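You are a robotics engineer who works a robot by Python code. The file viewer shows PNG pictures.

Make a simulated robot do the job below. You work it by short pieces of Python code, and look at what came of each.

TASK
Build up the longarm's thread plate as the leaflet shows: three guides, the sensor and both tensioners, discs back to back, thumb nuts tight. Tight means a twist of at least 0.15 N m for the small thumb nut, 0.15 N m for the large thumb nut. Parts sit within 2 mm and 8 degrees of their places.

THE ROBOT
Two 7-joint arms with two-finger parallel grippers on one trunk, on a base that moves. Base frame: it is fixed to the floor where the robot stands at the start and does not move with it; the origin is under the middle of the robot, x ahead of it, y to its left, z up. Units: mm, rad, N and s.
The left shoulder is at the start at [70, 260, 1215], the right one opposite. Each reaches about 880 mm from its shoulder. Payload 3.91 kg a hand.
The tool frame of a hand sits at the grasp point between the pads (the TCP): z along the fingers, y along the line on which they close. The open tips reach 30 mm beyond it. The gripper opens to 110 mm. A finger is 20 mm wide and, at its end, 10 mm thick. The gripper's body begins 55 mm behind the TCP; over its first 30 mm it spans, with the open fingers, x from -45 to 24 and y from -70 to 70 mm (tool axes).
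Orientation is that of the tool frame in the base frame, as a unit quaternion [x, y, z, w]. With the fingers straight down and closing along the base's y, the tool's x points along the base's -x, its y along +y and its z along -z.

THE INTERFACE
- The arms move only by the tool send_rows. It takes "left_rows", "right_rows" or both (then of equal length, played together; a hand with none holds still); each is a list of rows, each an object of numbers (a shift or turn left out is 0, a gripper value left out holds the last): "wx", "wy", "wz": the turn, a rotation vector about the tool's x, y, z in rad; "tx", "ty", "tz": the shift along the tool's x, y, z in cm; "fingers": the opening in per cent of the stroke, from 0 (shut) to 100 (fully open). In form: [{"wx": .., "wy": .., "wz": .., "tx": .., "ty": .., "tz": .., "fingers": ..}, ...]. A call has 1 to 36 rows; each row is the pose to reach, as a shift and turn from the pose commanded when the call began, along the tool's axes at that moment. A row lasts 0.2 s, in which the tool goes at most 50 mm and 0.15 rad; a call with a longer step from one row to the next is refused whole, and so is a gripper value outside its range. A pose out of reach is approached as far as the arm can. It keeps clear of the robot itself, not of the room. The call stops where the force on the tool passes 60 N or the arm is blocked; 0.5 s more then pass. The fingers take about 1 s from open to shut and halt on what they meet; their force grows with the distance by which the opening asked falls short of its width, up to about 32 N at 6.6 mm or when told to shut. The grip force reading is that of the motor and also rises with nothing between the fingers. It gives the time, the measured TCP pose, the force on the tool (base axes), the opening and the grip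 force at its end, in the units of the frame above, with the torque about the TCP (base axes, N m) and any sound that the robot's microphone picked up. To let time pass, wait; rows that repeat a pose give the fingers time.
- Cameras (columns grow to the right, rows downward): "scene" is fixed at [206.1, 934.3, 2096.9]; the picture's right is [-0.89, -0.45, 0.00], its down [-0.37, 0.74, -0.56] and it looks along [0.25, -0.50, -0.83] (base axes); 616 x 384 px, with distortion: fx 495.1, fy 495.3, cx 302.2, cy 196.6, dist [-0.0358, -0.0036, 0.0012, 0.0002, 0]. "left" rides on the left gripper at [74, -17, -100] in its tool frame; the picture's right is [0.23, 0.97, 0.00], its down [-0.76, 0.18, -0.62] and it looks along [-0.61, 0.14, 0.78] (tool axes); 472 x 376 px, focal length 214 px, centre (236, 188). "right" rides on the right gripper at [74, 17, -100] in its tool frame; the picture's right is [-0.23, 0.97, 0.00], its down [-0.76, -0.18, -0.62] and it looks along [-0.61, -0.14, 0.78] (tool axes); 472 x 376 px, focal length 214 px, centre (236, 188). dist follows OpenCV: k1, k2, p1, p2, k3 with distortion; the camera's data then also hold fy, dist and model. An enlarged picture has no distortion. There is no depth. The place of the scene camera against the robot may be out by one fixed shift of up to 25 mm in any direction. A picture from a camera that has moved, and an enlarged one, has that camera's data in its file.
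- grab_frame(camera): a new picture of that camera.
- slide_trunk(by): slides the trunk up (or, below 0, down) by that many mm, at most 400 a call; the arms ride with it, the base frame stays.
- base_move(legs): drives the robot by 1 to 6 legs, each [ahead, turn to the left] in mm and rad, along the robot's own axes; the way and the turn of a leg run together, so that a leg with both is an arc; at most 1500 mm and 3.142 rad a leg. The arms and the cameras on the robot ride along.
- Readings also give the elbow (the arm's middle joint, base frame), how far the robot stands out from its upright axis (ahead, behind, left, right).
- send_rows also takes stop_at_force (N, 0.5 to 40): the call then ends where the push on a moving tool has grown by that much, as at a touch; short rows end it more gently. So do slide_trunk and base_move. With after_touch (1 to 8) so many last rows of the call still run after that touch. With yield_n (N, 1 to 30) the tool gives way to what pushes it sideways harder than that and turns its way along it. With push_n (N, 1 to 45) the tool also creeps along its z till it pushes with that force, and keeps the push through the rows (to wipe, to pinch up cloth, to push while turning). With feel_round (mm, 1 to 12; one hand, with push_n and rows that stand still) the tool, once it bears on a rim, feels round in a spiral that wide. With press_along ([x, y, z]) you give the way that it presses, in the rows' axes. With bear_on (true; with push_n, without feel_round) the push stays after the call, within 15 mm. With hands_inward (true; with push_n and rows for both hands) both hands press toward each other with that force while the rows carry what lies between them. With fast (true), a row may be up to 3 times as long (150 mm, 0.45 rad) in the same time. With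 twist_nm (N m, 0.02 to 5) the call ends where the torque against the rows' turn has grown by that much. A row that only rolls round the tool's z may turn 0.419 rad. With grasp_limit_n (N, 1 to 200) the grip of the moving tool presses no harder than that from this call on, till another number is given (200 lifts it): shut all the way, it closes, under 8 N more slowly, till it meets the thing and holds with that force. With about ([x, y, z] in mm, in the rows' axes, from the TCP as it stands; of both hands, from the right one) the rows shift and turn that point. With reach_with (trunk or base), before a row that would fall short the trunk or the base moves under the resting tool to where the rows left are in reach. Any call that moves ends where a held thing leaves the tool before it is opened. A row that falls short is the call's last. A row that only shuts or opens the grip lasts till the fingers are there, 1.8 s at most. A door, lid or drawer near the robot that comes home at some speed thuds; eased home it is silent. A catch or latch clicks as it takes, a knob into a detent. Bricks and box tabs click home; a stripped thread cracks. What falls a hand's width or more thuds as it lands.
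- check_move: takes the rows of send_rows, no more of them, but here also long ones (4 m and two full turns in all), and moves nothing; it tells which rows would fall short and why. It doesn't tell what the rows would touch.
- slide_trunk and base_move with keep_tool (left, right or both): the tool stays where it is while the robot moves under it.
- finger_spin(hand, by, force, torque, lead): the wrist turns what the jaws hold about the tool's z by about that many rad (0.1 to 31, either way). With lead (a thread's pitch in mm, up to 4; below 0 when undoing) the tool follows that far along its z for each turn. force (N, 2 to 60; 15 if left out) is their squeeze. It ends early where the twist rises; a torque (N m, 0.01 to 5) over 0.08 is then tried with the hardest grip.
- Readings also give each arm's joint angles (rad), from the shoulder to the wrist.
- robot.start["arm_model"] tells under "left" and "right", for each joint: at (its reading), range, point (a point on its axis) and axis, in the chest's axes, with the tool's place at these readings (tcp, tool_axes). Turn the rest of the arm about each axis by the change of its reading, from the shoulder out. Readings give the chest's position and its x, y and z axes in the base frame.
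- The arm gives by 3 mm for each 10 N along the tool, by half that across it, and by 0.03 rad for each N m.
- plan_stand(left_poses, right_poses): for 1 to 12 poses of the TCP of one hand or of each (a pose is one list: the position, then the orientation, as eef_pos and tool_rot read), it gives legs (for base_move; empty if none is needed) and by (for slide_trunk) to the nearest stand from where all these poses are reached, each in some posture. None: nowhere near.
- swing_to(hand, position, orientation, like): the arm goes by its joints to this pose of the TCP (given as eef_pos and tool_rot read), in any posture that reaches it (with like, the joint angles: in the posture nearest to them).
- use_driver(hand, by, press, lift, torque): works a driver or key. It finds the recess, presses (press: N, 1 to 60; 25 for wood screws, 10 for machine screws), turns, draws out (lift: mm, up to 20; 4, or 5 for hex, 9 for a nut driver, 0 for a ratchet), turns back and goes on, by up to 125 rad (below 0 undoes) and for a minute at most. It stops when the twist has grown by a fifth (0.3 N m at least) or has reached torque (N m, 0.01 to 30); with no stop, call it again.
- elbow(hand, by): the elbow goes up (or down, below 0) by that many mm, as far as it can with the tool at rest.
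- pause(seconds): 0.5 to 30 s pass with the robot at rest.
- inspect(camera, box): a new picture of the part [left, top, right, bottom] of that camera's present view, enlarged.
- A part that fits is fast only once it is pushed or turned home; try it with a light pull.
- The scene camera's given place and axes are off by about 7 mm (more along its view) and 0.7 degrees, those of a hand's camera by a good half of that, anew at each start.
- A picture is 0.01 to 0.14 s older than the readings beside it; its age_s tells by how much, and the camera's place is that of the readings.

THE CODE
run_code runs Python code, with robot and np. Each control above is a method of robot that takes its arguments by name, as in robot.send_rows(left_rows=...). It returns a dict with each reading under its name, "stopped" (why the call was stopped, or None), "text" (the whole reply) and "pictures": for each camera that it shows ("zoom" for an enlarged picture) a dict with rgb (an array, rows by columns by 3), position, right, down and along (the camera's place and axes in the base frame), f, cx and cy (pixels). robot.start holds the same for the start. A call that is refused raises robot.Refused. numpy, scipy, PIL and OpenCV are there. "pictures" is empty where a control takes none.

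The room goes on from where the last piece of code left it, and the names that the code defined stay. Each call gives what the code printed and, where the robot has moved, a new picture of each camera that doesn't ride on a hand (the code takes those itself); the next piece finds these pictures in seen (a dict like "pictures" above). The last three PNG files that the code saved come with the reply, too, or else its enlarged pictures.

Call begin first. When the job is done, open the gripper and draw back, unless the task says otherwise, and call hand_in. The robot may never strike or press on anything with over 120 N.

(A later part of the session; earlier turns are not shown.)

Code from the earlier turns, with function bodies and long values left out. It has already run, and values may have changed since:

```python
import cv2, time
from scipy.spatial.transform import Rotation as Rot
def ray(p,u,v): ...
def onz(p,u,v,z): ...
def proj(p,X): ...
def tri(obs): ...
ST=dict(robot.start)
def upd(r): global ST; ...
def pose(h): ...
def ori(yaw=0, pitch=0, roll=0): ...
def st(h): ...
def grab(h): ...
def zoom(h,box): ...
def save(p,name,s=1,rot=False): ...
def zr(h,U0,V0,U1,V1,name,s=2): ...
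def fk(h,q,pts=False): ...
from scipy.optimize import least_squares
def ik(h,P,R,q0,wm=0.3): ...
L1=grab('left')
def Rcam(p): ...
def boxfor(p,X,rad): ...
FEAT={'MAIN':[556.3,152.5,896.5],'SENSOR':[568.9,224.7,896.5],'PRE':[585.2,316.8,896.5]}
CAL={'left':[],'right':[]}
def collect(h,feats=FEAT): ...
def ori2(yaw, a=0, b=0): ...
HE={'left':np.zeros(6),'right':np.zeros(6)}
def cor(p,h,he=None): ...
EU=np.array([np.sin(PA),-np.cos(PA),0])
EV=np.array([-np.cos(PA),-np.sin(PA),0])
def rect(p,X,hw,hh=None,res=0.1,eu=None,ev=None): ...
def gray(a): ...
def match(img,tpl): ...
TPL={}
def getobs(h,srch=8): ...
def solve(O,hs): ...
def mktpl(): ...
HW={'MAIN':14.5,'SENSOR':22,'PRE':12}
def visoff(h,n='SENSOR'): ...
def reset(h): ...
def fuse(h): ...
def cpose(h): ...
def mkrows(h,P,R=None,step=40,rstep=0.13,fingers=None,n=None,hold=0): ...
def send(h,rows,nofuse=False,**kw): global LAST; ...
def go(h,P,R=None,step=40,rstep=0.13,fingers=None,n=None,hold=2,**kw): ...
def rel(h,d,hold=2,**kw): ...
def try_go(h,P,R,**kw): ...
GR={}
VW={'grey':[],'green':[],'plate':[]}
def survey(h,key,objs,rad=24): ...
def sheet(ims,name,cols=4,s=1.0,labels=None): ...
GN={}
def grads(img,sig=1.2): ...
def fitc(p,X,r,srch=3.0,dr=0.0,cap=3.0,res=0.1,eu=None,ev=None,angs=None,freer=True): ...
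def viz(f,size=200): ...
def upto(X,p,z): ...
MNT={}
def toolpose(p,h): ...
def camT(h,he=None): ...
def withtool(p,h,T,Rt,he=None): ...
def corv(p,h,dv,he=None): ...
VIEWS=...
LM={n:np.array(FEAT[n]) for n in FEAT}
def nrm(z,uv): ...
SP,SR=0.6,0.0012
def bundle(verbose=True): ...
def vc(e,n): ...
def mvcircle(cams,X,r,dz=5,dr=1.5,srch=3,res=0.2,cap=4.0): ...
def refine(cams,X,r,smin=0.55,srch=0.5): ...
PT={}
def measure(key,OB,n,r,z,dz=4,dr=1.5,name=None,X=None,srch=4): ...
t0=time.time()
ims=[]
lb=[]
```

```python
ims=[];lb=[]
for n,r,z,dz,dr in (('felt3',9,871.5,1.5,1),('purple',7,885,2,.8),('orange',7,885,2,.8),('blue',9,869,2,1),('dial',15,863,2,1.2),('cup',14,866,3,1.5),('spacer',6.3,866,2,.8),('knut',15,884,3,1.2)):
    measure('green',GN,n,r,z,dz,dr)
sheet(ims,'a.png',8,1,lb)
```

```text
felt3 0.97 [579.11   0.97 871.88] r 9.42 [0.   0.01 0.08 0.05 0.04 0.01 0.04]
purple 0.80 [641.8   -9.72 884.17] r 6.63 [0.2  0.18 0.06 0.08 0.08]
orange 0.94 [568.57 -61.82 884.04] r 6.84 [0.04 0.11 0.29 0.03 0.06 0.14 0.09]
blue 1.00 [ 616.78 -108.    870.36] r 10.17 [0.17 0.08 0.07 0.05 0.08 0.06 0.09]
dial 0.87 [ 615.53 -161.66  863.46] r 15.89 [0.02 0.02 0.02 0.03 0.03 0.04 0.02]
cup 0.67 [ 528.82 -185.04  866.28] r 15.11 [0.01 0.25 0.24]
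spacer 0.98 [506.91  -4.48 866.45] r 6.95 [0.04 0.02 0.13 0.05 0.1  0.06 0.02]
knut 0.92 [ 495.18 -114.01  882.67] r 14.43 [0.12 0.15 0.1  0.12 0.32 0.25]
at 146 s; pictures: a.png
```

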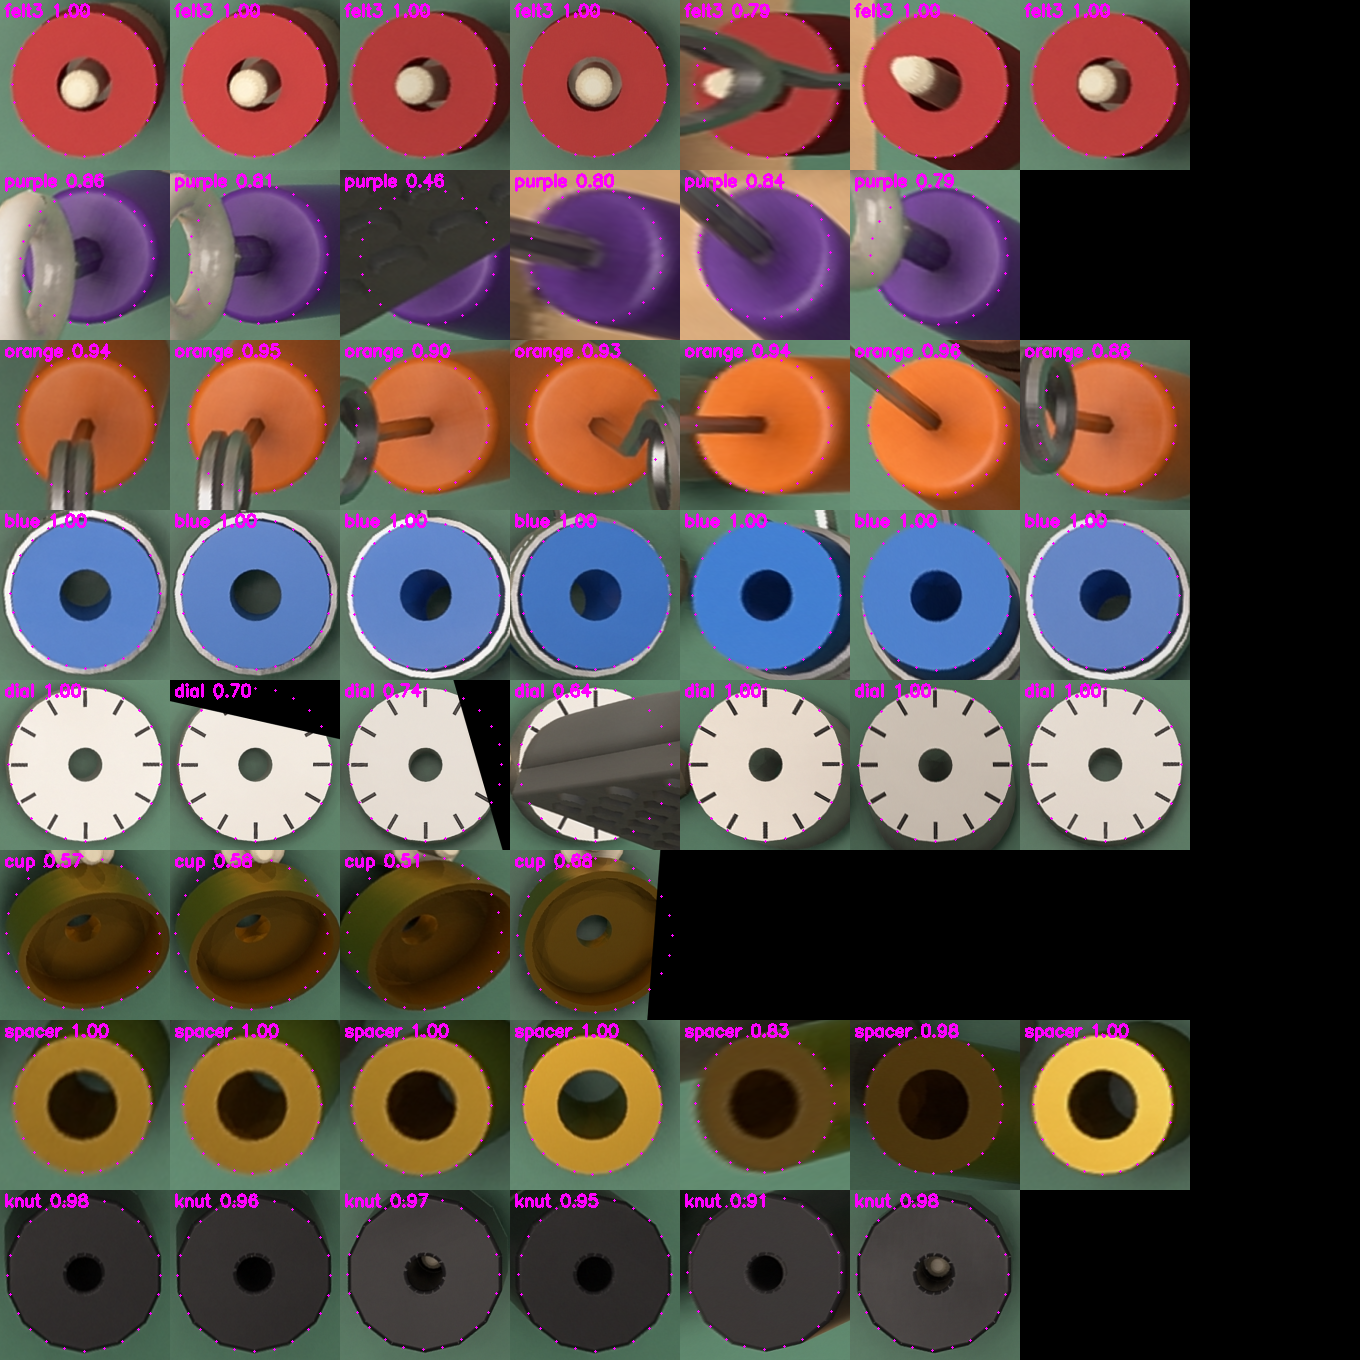

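```python
c=corv(L1,'left',np.zeros(6))
PL={}
for n,(u,v,z) in dict(pMain=(685,209,948),pSens=(524,194,917),pPre=(350,145,921),pGreen=(254,30,898),pOrange=(463,77,898),pPurple=(707,247,898),pin1=(626,219,899),pin2=(639,222,899),s1=(238,163,890),s2=(699,277,890),s3=(790,132,890)).items():
    PL[n]=onz(c,u/2,v/2,z); print(n,PL[n])
for n in FEAT: PL[n]=LM[n]
def textobs(e):
    for n in FEAT:
        if n in e['z']:
            c=corv(e['z'][n],e['h'],e['dv']); g=gray(rect(c,LM[n],HW[n]+4,8.5)); dx,dy,mx=match(g,TPL[n])
            if mx>0.9: e['obs'][n]=(e['z'][n],proj(c,LM[n]+EU*dx*.1+EV*dy*.1),0.04)
def addview(h,key,objs,rad=18):
    upd(robot.pause(seconds=0.5)); pq=(np.array(ST[h+'_eef_pos']),np.array(ST[h+'_tool_rot']))
    l=survey(h,key,objs,rad); e=VW[key][-1]; e['dv']=np.zeros(6); e['obs']={}; VIEWS.append(e); textobs(e)
    print(h,Rot.from_quat(pq[1]).inv().apply(e['full']['position']-pq[0]),l,list(e['obs'])); return e
go('right',[560,50,1040],ori(120))
for P,R in [([580,170,1020],ori2(171)),([580,200,1020],ori2(100)),([580,180,1020],ori2(245)),([570,130,1000],ori2(80,-35))]:
    if try_go('right',P,R): addview('right','plate',PL,22)
go('right',[560,-50,1050],ori(171))
go('left',[620,400,1040],ori(171))
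for P,R in [([610,300,1010],ori2(171)),([600,290,1010],ori2(100)),([600,280,1020],ori2(250)),([610,350,990],ori2(262,-35))]:
    if try_go('left',P,R): addview('left','plate',PL,22)
e=VW['plate'][3]; sheet([z['rgb'][::-1,::-1] for z in e['z'].values()],'b.png',5,0.7,list(e['z']))
e=VW['plate'][-1]; sheet([z['rgb'][::-1,::-1] for z in e['z'].values()],'c.png',5,0.7,list(e['z']))
```

```text
pMain [606.   142.23 948.  ]
pSens [598.9  221.09 917.  ]
pPre [617.64 316.32 921.  ]
pGreen [661.37 364.28 898.  ]
pOrange [649.76 259.26 898.  ]
pPurple [569.51  93.19 898.  ]
pin1 [583.83 152.25 899.  ]
pin2 [582.59 143.49 899.  ]
s1 [596.72 392.27 890.  ]
s2 [544.85  85.04 890.  ]
s3 [636.95  68.94 890.  ]
right [ 74.03  16.96 -99.55] ['pMain', 'pSens', 'pPre', 'pGreen', 'pOrange', 'pPurple', 'pin1', 'pin2', 's1', 's2', 'MAIN', 'SENSOR', 'PRE'] ['MAIN', 'SENSOR', 'PRE']
right [ 73.16  17.5  -97.95] ['pMain', 'pSens', 'pPre', 'pOrange', 'pin1', 'pin2', 'MAIN', 'SENSOR', 'PRE'] ['MAIN', 'SENSOR', 'PRE']
right [ 75.52  16.6  -99.55] ['pMain', 'pSens', 'pPurple', 'pin1', 'pin2', 's2', 's3', 'MAIN', 'SENSOR'] ['MAIN', 'SENSOR']
right [  72.73   17.06 -100.65] ['pMain', 'pSens', 'pPre', 'pGreen', 'pOrange', 'pin1', 'pin2', 's1', 'MAIN', 'SENSOR', 'PRE'] ['MAIN', 'SENSOR', 'PRE']
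left [  71.7   -17.86 -100.85] ['pMain', 'pSens', 'pPre', 'pGreen', 'pOrange', 'pPurple', 'pin1', 'pin2', 's1', 's2', 'MAIN', 'SENSOR', 'PRE'] ['MAIN', 'SENSOR', 'PRE']
left [ 73.02 -17.21 -99.6 ] ['pSens', 'pPre', 'pGreen', 'pOrange', 's1', 'SENSOR', 'PRE'] ['SENSOR', 'PRE']
left [ 73.5  -18.71 -99.55] ['pSens', 'pPre', 'pOrange', 'pin1', 'pin2', 'MAIN', 'SENSOR', 'PRE'] ['MAIN', 'SENSOR', 'PRE']
left [  74.43  -17.86 -100.59] ['pMain', 'pSens', 'pPre', 'pGreen', 'pOrange', 'pPurple', 'pin1', 'pin2', 's2', 's3', 'MAIN', 'SENSOR', 'PRE'] ['MAIN', 'SENSOR', 'PRE']
at 182 s; pictures: scene, b.png, c.png
```

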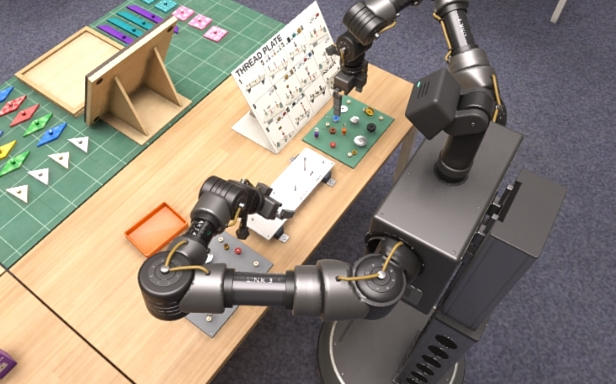

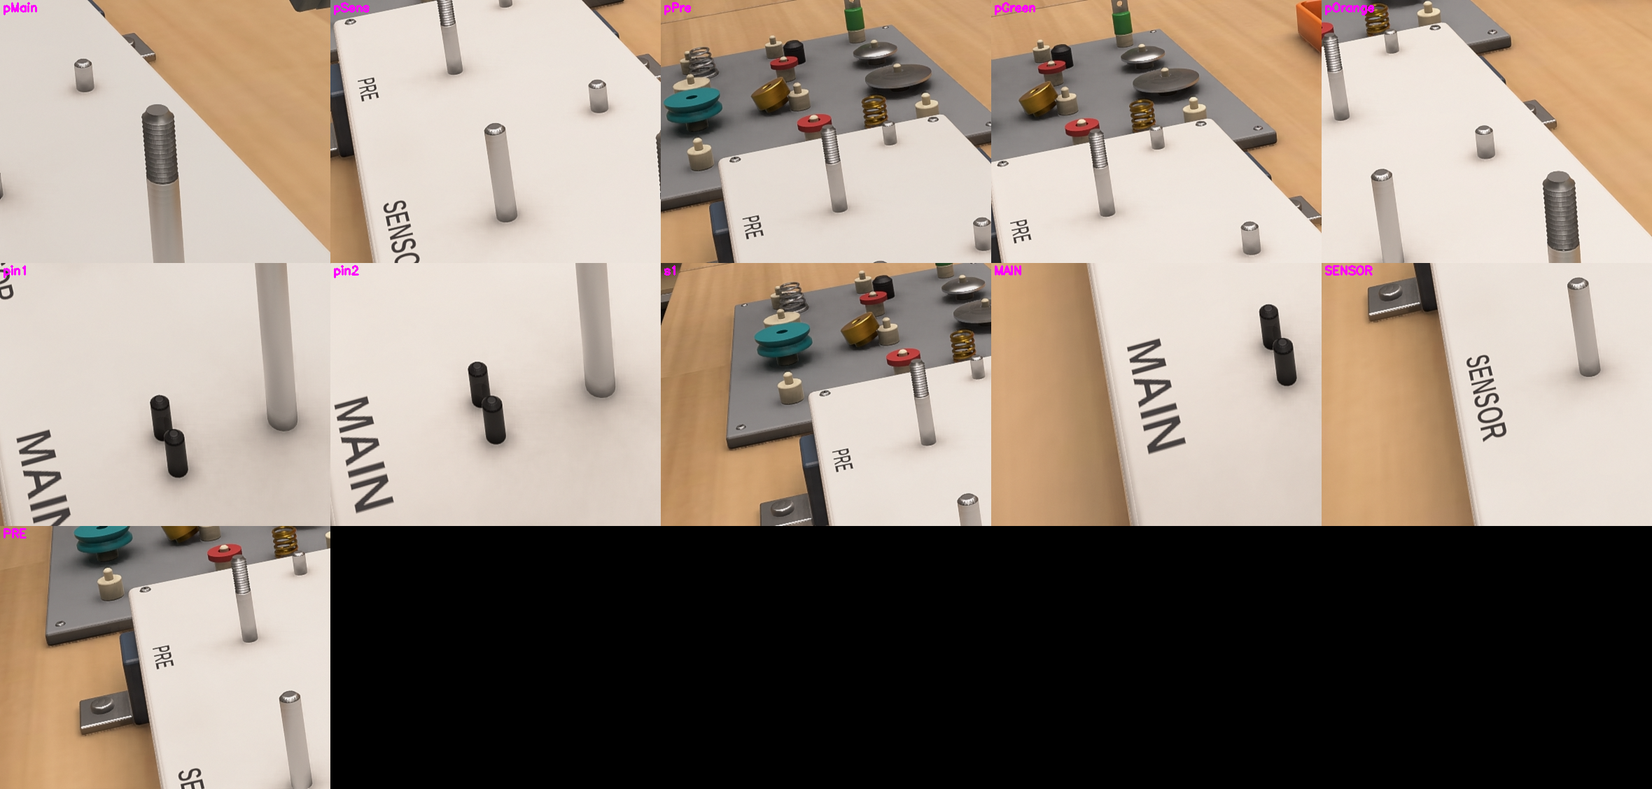

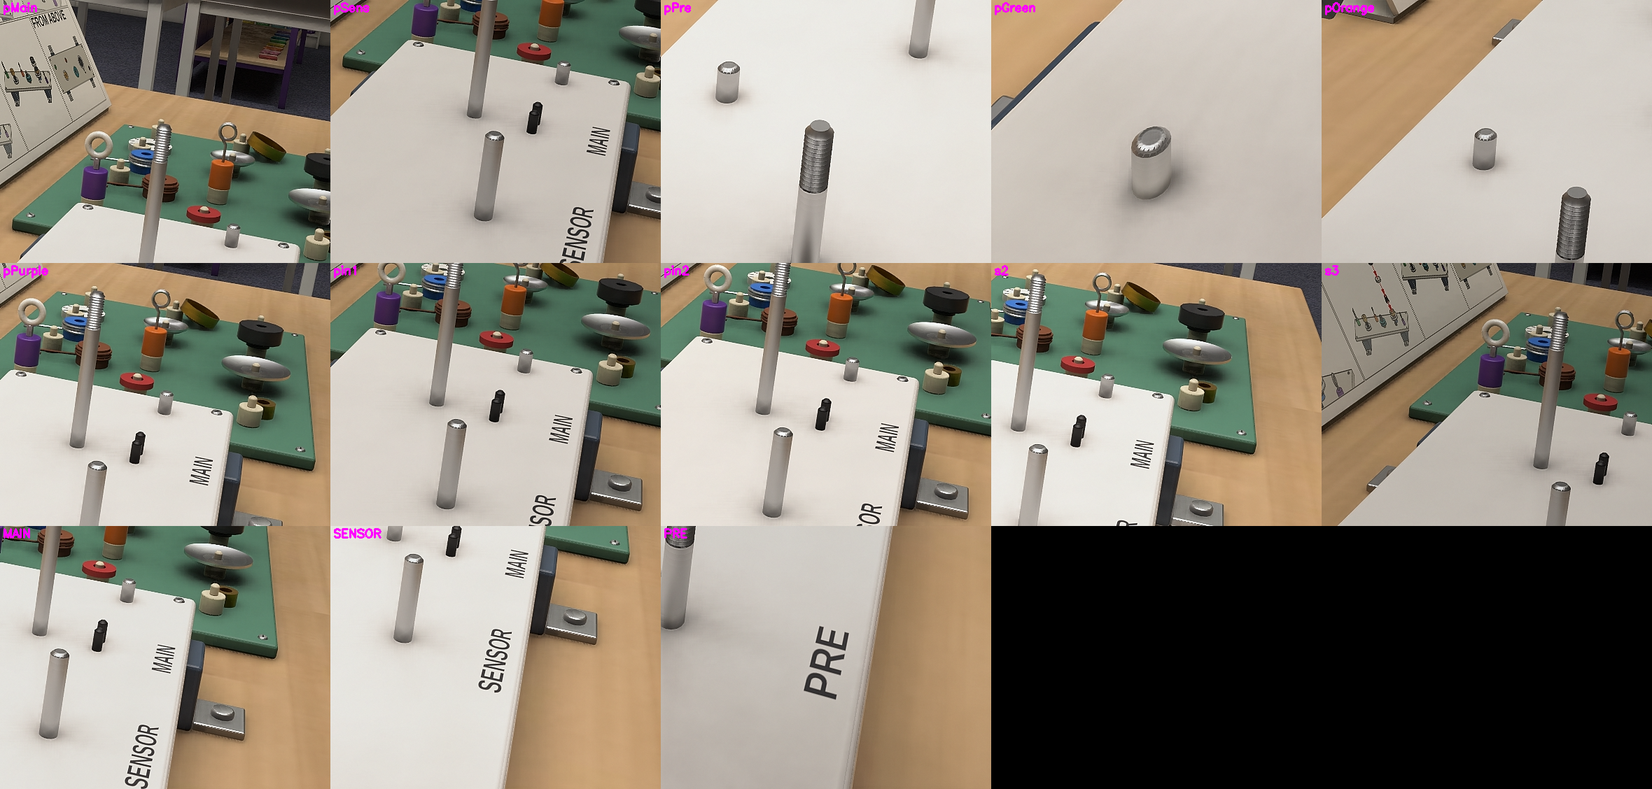

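```python
MNT['left']=(MNT['left'][0],np.array([73.55,-17.17,-100.1])); MNT['right']=(MNT['right'][0],np.array([73.55,17.17,-100.1]))
Rn=(MNT['left'][0]+np.diag([1,-1,1])@MNT['right'][0]@np.diag([-1,1,1]))/2; U,_,Vt=np.linalg.svd(Rn); Rn=U@Vt
# level picture: right has no z part
rt=Rn[:,0].copy(); rt[2]=0; rt/=np.linalg.norm(rt); al=Rn[:,2]-rt*(rt@Rn[:,2]); al/=np.linalg.norm(al); Rn=np.array([rt,np.cross(al,rt),al]).T
MNT['left']=(Rn,MNT['left'][1]); MNT['right']=(np.diag([1,-1,1])@Rn@np.diag([-1,1,1]),MNT['right'][1]); print(np.round(Rn.T,4).tolist())
def toolpose(p,h):
    Rt=Rcam(p)@MNT[h][0].T; T=np.array(p['position'])-Rt@MNT[h][1]
    if 'eef' in p: T=(T+p['eef'])/2
    return T,Rt
for h in CAL:
    for e in CAL[h]:
        e['full']['eef']=e['pos']
        for z in e['z'].values(): z['eef']=e['pos']
SP,SR=0.5,0.0008
bundle(False)
ims=[];lb=[]
for n,r in (('pMain',2),('pSens',2),('pPre',2),('pGreen',2),('pOrange',2),('pPurple',2),('pin1',1.2),('pin2',1.2)):
    measure('plate',PL,n,r,PL[n][2],3,0.3,X=PL[n],srch=3)
sheet(ims,'a.png',8,1,lb)
```

```text
[[0.2273, 0.9738, 0.0], [-0.7615, 0.1777, -0.6234], [-0.6071, 0.1417, 0.7819]]
obs rms 0.255813677612384 prior rms [0.9  0.99 0.95 0.29 0.18 0.64]
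left [-2.07 -1.84 -3.41] [0.07 0.03 0.06] sd [0.26 0.29 0.4 ] [0.04 0.06 0.06] cam in tool [  76.55  -20.   -101.62]
right [ 2.88 -1.47 -0.81] [0.16 0.   0.34] sd [0.25 0.3  0.41] [0.04 0.06 0.06] cam in tool [ 74.51  20.35 -99.82]
pMain 0.87 [606.34 144.08 951.25] r 2.00 [0.06 0.09 0.03 0.06 0.07 0.12]
pSens 0.94 [599.24 222.09 915.6 ] r 1.84 [0.19 0.27 0.15 0.46 0.34 0.24 0.41 0.47]
pPre 0.96 [618.98 316.85 922.47] r 1.98 [0.08 0.02 0.03 0.04 0.17 0.04 0.09]
pGreen 0.94 [661.62 365.43 897.45] r 1.84 [0.14 0.3  0.05 0.17 0.17]
pOrange 0.93 [650.19 260.21 896.97] r 1.81 [0.28 0.33 0.42 0.23 0.05 0.24 0.32]
pPurple 0.95 [569.51  93.43 897.42] r 1.99 [0.23 0.13 0.38 0.23]
pin1 0.88 [583.92 152.18 896.31] r 1.49 [0.03 0.18 0.12 0.2  0.04 0.31 0.28]
pin2 0.91 [582.03 143.62 897.4 ] r 0.79 [0.02 0.03 0.13 0.07 0.1  0.04 0.02]
at 182 s; pictures: a.png
```

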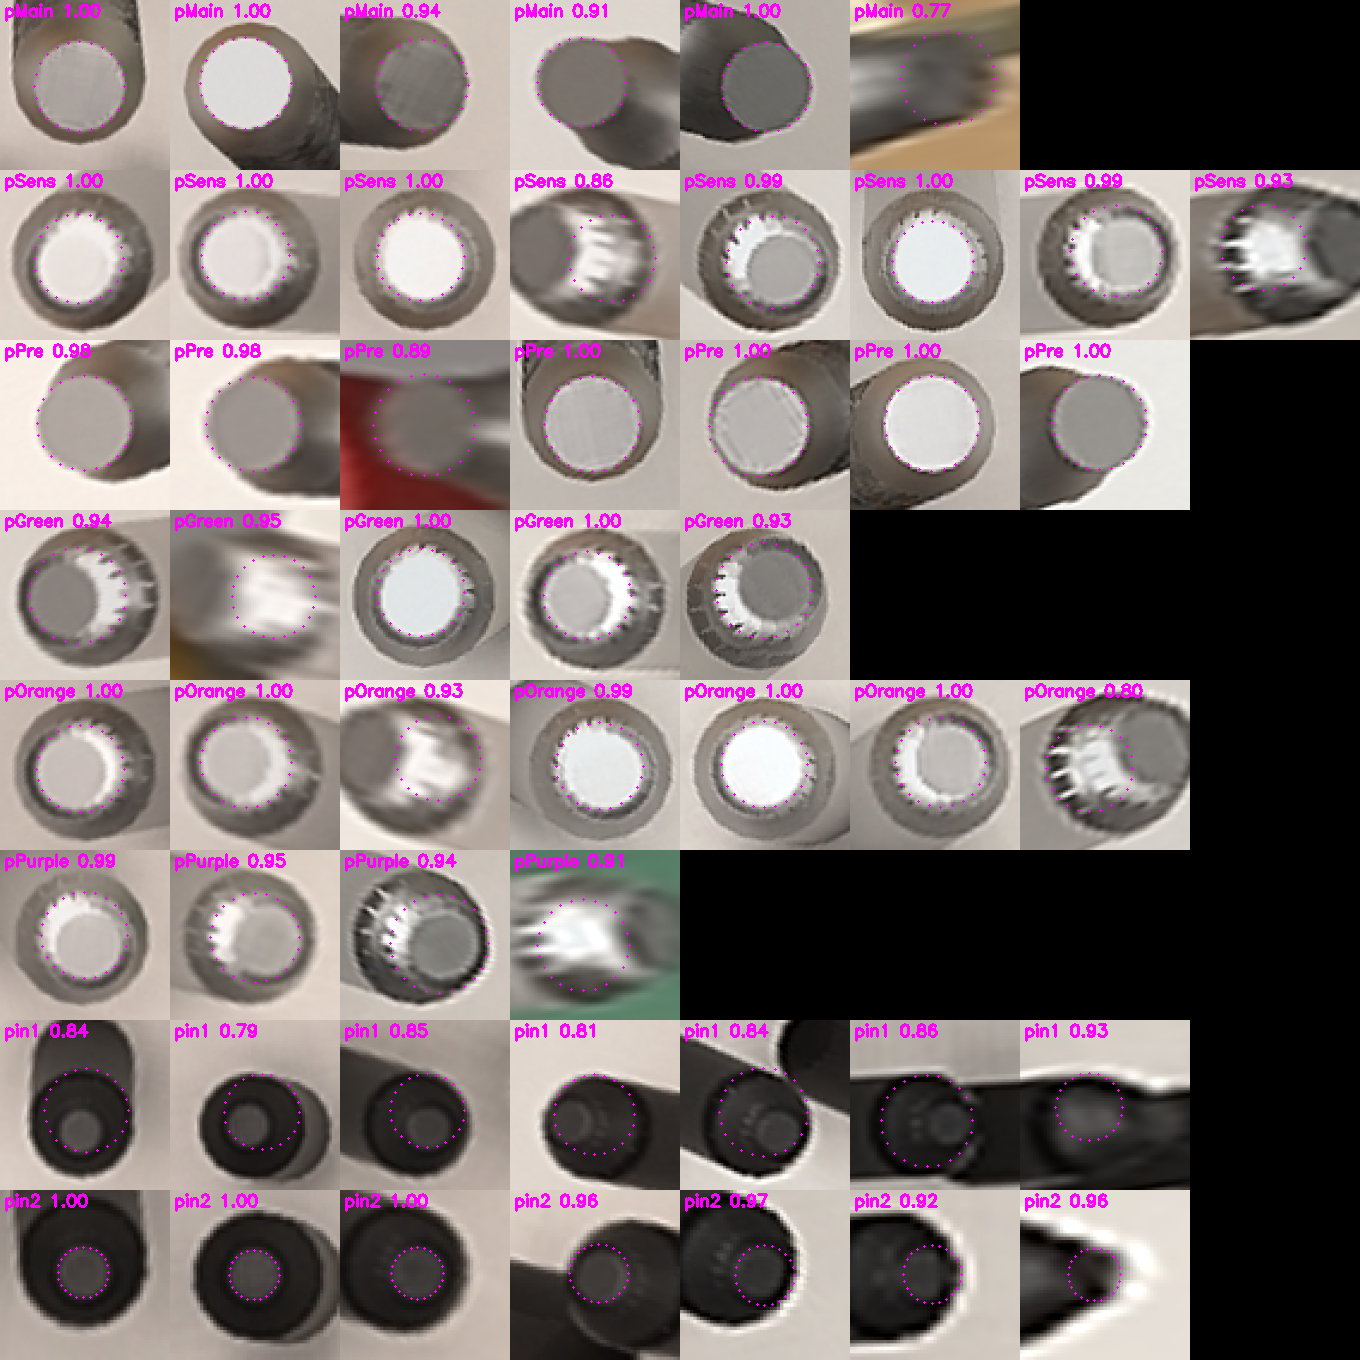

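```python
ims=[];lb=[]
for n,r,z in (('pSens',1.55,916.5),('pGreen',1.55,898.4),('pOrange',1.55,898.4),('pPurple',1.55,898.4),('pin1',.8,897.4)):
    measure('plate',PL,n,r,z,0.5,0.0,X=PT[n][0],srch=1)
for key,names in (('plate',['pMain','pPre','pSens','pGreen','pOrange','pPurple']),('grey',['felt1','felt2','teal','cap']),('green',['felt3','dial','blue','spacer'])):
    for n in names:
        X,r=PT[n]; LM[n]=X.copy()
        for e in VW[key]:
            if n in e['z']:
                c=vc(e,n); f=fitc(c,X,r,srch=0.3)
                v=X-c['position']; el=-v[2]/np.linalg.norm(v)
                if f['s']>0.9 and el>0.45: e['obs'][n]=(e['z'][n],f['uv'],0.08)
old={n:LM[n].copy() for n in LM}
bundle(True)
sheet(ims,'a.png',8,1,lb)
go('left',[620,420,1000],ori(171))
Z=[]
for fg in (0,20,40):
    go('left',[620,420,1000],ori(171),fingers=fg,hold=8); st('left'); Z.append(zoom('left',[186,90,286,170]))
sheet(Z,'b.png',3,1.2)
```

```text
pSens 0.89 [599.25 222.04 916.77] r 1.71 [0.29 0.22 0.32 0.17 0.13 0.12 0.1  0.13]
pGreen 0.85 [661.52 365.32 898.26] r 1.76 [0.12 0.25 0.26 0.21 0.1 ]
pOrange 0.88 [650.03 260.11 898.09] r 1.72 [0.25 0.21 0.33 0.25 0.02 0.19 0.14]
pPurple 0.86 [569.79  93.77 898.42] r 1.54 [0.26 0.12 0.08 0.09]
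pin1 0.90 [583.52 152.5  897.36] r 0.76 [0.03 0.06 0.06 0.04 0.01 0.05 0.12]
obs rms 0.49938202656584263 prior rms [0.9  1.   1.02 0.32 0.28 0.67]
left [-2.11 -1.85 -3.33] [0.07 0.05 0.03] sd [0.22 0.26 0.39] [0.03 0.05 0.05] cam in tool [  76.49  -20.02 -101.55]
right [ 2.74 -1.41 -0.83] [0.17 0.04 0.32] sd [0.21 0.27 0.4 ] [0.03 0.05 0.05] cam in tool [ 74.5   20.2  -99.87]
MAIN [557.36 152.61 888.72] [0.14 0.17 0.36]
SENSOR [569.74 227.12 888.76] [0.11 0.11 0.35]
PRE [585.58 322.48 888.78] [0.15 0.19 0.36]
pegA [718.4  452.1  868.43] [0.26 0.45 0.51]
pegB [592.54 473.13 868.53] [0.35 0.39 0.5 ]
pegC [665.9  525.56 868.45] [0.23 0.29 0.5 ]
pegD [686.84 651.47 868.49] [0.25 0.29 0.49]
pegE [623.89 661.96 868.46] [0.29 0.31 0.5 ]
pegF [631.46 -72.3  868.42] [0.29 0.27 0.5 ]
pegG [ 621.03 -135.16  868.41] [0.29 0.25 0.5 ]
pegH [ 610.6  -198.07  868.29] [0.31 0.33 0.51]
pegI [ 547.73 -187.56  868.38] [0.3  0.33 0.56]
pegJ [516.17  11.53 868.29] [0.3  0.41 0.51]
pMain [606.37 144.16 951.25] [0.16 0.19 0.34]
pPre [618.92 316.89 922.49] [0.17 0.2  0.34]
pSens [599.27 222.2  916.45] [0.12 0.12 0.35]
pGreen [661.42 365.24 898.4 ] [0.24 0.28 0.37]
pOrange [650.05 260.18 897.88] [0.17 0.16 0.36]
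pPurple [569.67  93.6  898.23] [0.2  0.28 0.41]
felt1 [655.41 462.62 871.98] [0.27 0.42 0.52]
felt2 [676.34 588.51 872.  ] [0.22 0.23 0.47]
teal [602.92 536.02 878.48] [0.31 0.27 0.49]
cap [693.95 623.17 874.42] [0.24 0.25 0.47]
felt3 [579.04   1.05 871.82] [0.25 0.38 0.5 ]
dial [ 615.9  -161.59  863.45] [0.29 0.27 0.5 ]
blue [ 617.02 -107.87  870.33] [0.27 0.24 0.49]
spacer [506.79  -4.56 866.34] [0.31 0.37 0.51]
left pos [ 621.5  420.4 1000.1] zaxis [0.002, -0.0, -1.0] yaw 171.3 F [1.2, -0.7, -0.3] T [0.04, 0.03, -0.01] w 0.0 gf 24.7 t 187.1
left pos [619.9 419.7 999.3] zaxis [0.002, -0.0, -1.0] yaw 171.3 F [-0.7, -0.4, 0.0] T [-0.03, 0.03, 0.03] w 22.1 gf 0.0 t 189.0
left pos [619.4 420.3 999.5] zaxis [-0.0, -0.002, -1.0] yaw 170.7 F [0.1, 0.3, 1.0] T [0.03, 0.0, -0.04] w 44.0 gf 0.0 t 190.9
at 191 s; pictures: scene, a.png, b.png
```

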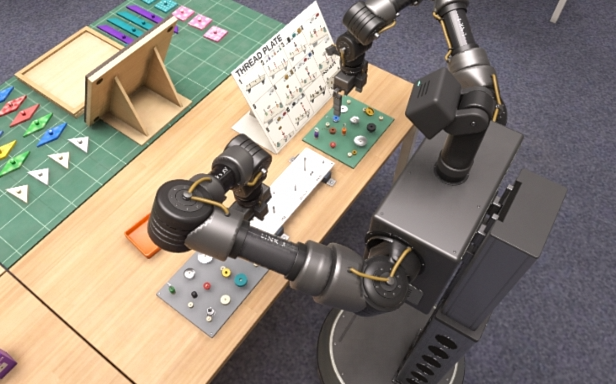

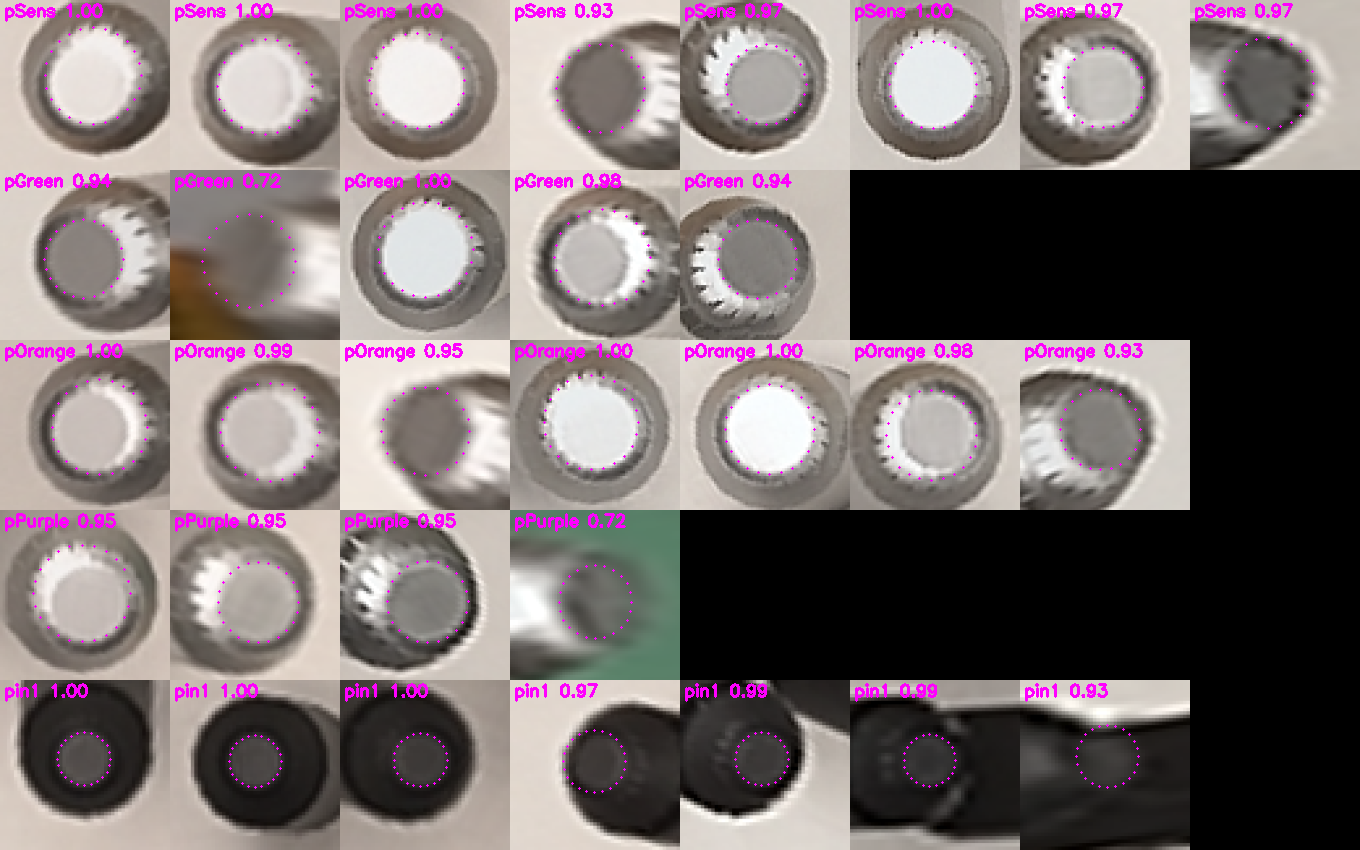

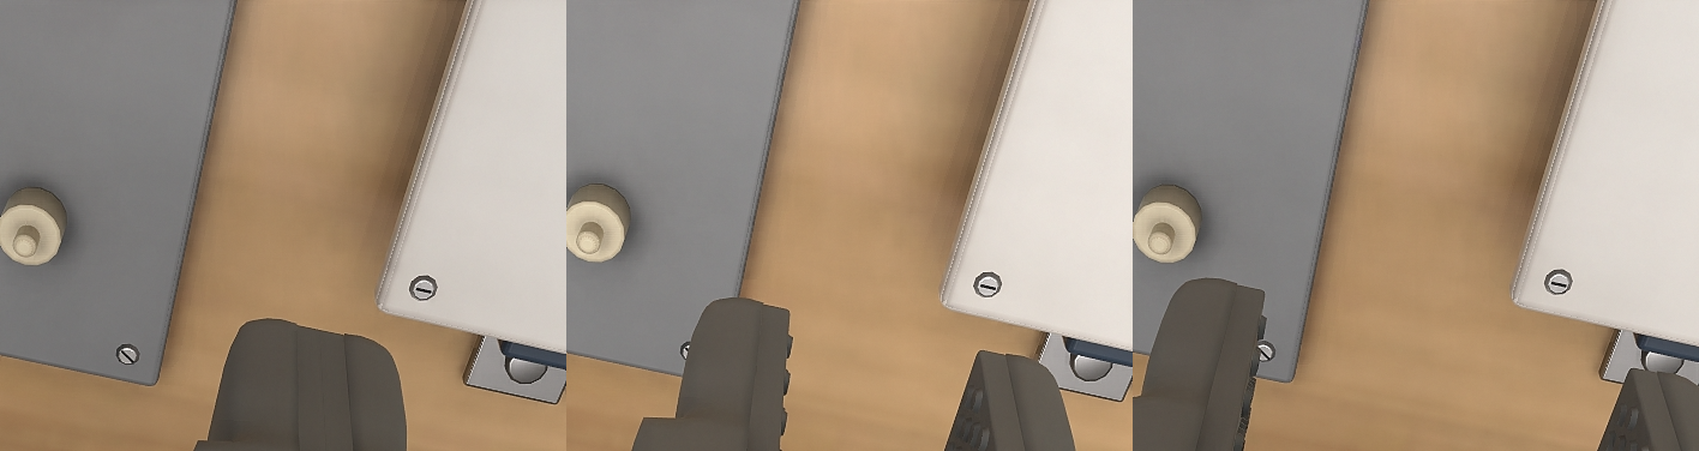

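```python
go('left',[620,300,1030],ori(171),fingers=20,hold=4)
go('right',[560,50,1050],ori(100))
try_go('right',[590,150,1040],ori2(81,-45))
def shot(h,X=None,rad=22):
    p=grab(h); p['eef']=np.array(ST[h+'_eef_pos'],float); c=corv(p,h,np.zeros(6))
    if X is None: return c
    z=zoom(h,boxfor(c,X,rad)[0]); z['eef']=p['eef']; return corv(z,h,np.zeros(6))
def grid(img,res,hw,hh,step=5,a0=0,b0=0,scale=1):
    im=img.copy()
    for a in range(-200,201,step):
        x=int(round((a-a0+hw)/res)); y=int(round((a-b0+hh)/res))
        if 0<=x<im.shape[1]: im[::4,x]=(255,0,255); cv2.putText(im,str(a),(x+2,12),0,.4,(255,255,0),1)
        if 0<=y<im.shape[0]: im[y,::4]=(255,0,255); cv2.putText(im,str(a),(2,y-2),0,.4,(255,255,0),1)
    return im
T,R=cpose('left'); ex,ey,ez=R.as_matrix().T
z=shot('right',T+ez*10,32); A=grid(rect(z,T+ez*10-ey*13,30,30,.1,ex,ez),.1,30,30,5,0,10)
go('left',[620,300,1030],ori(261)); T,R=cpose('left'); ex,ey,ez=R.as_matrix().T
z2=shot('right',T+ez*10,32); B=grid(rect(z2,T+ez*10-ex*5,32,30,.1,ey,ez),.1,32,30,5,0,10)
sheet([A,B],'a.png',2); save(grab('right'),'b.png',1.5,True)
```

```text
at 201 s; pictures: scene, a.png, b.png
```

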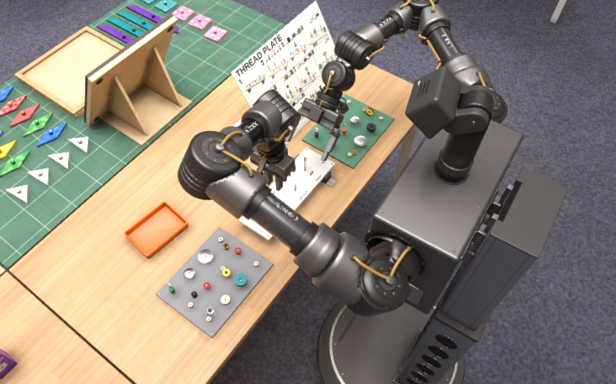

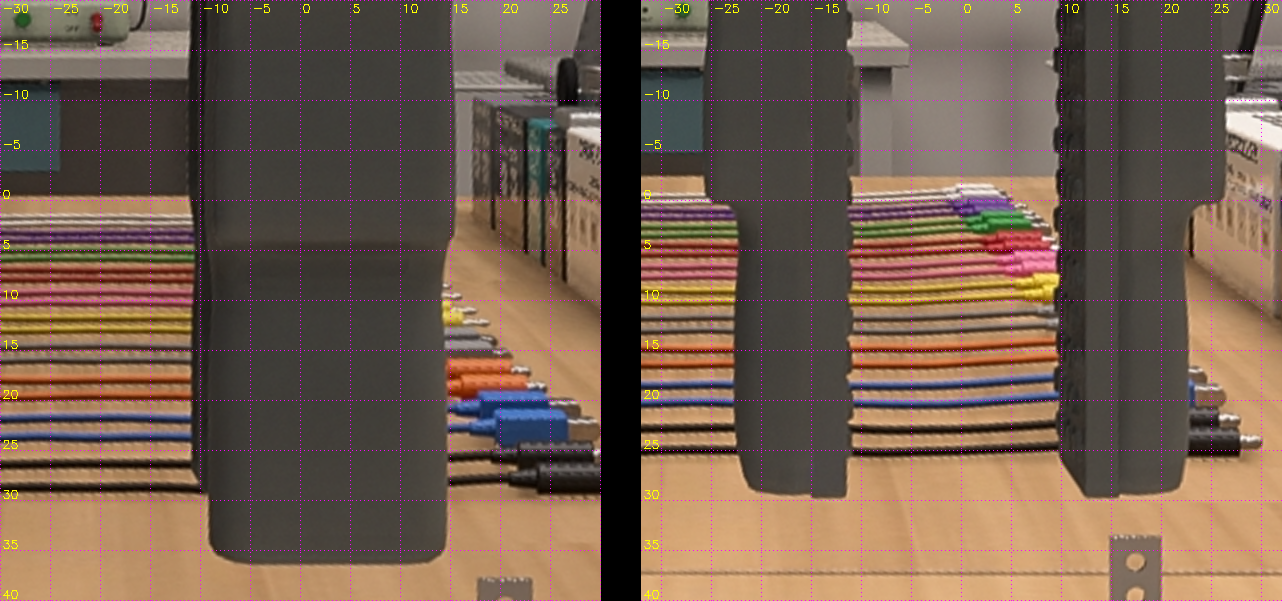

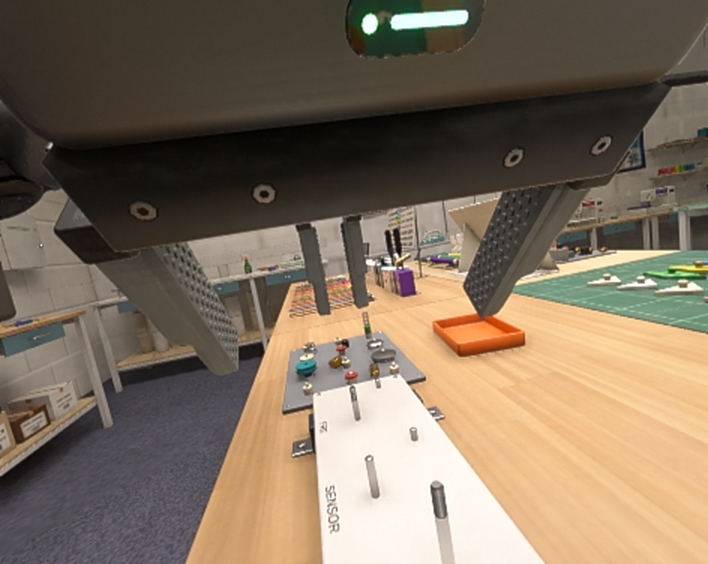

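```python
go('right',[560,-50,1050],ori(171))
# screws: templates in the plane z=889.6
EX=-EV; 
s4=PL['s1']+PL['s3']-PL['s2']; print(s4)
e=addview('left','plate',dict(PL,s4=s4),22)
go('left',[630,350,1000],ori(171)); e=addview('left','plate',dict(PL,s4=s4),22)
go('left',[630,340,1000],ori(110)); e=addview('left','plate',dict(PL,s4=s4),22)
PL['s4']=s4
bundle(False)
ims=[];lb=[]
for n in ('s1','s2','s3','s4'):
    measure('plate',PL,n,2.9,889,1,0.4,X=PL[n],srch=3)
sheet(ims,'a.png',8,1,lb)
```

```text
[688.82 376.17 890.  ]
left [  72.71  -17.61 -101.13] ['pSens', 'pPre', 'pGreen', 'pOrange', 'pin1', 'pin2', 'MAIN', 'SENSOR', 'PRE', 's4'] ['PRE']
left [ 73.48 -16.83 -99.9 ] ['pSens', 'pPre', 'pGreen', 'pOrange', 'pPurple', 'pin1', 'pin2', 's1', 's2', 'MAIN', 'SENSOR', 'PRE', 's4'] ['MAIN', 'SENSOR']
left [  72.18  -17.04 -101.39] ['pSens', 'pPre', 'pGreen', 'pOrange', 's1', 'SENSOR', 'PRE', 's4'] ['SENSOR', 'PRE']
obs rms 0.4976168947661193 prior rms [0.94 1.   1.01 0.32 0.27 0.66]
left [-2.03 -1.9  -3.49] [0.07 0.02 0.05] sd [0.21 0.25 0.37] [0.03 0.05 0.05] cam in tool [  76.66  -19.98 -101.64]
right [ 2.81 -1.41 -0.96] [0.17 0.01 0.35] sd [0.21 0.26 0.38] [0.03 0.05 0.05] cam in tool [ 74.56  20.29 -99.97]
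s1 0.98 [596.45 393.55 888.32] r 2.66 [0.03 0.03 0.05 0.05 0.1  0.1 ]
s2 0.97 [544.9   84.58 888.35] r 2.66 [0.03 0.03 0.03 0.01 0.04]
s3 0.67 [637.23  71.73 889.  ] r 2.70 [9]
s4 1.00 [688.97 378.09 888.  ] r 2.68 [0.14 0.13 0.09]
at 211 s; pictures: scene, a.png
```

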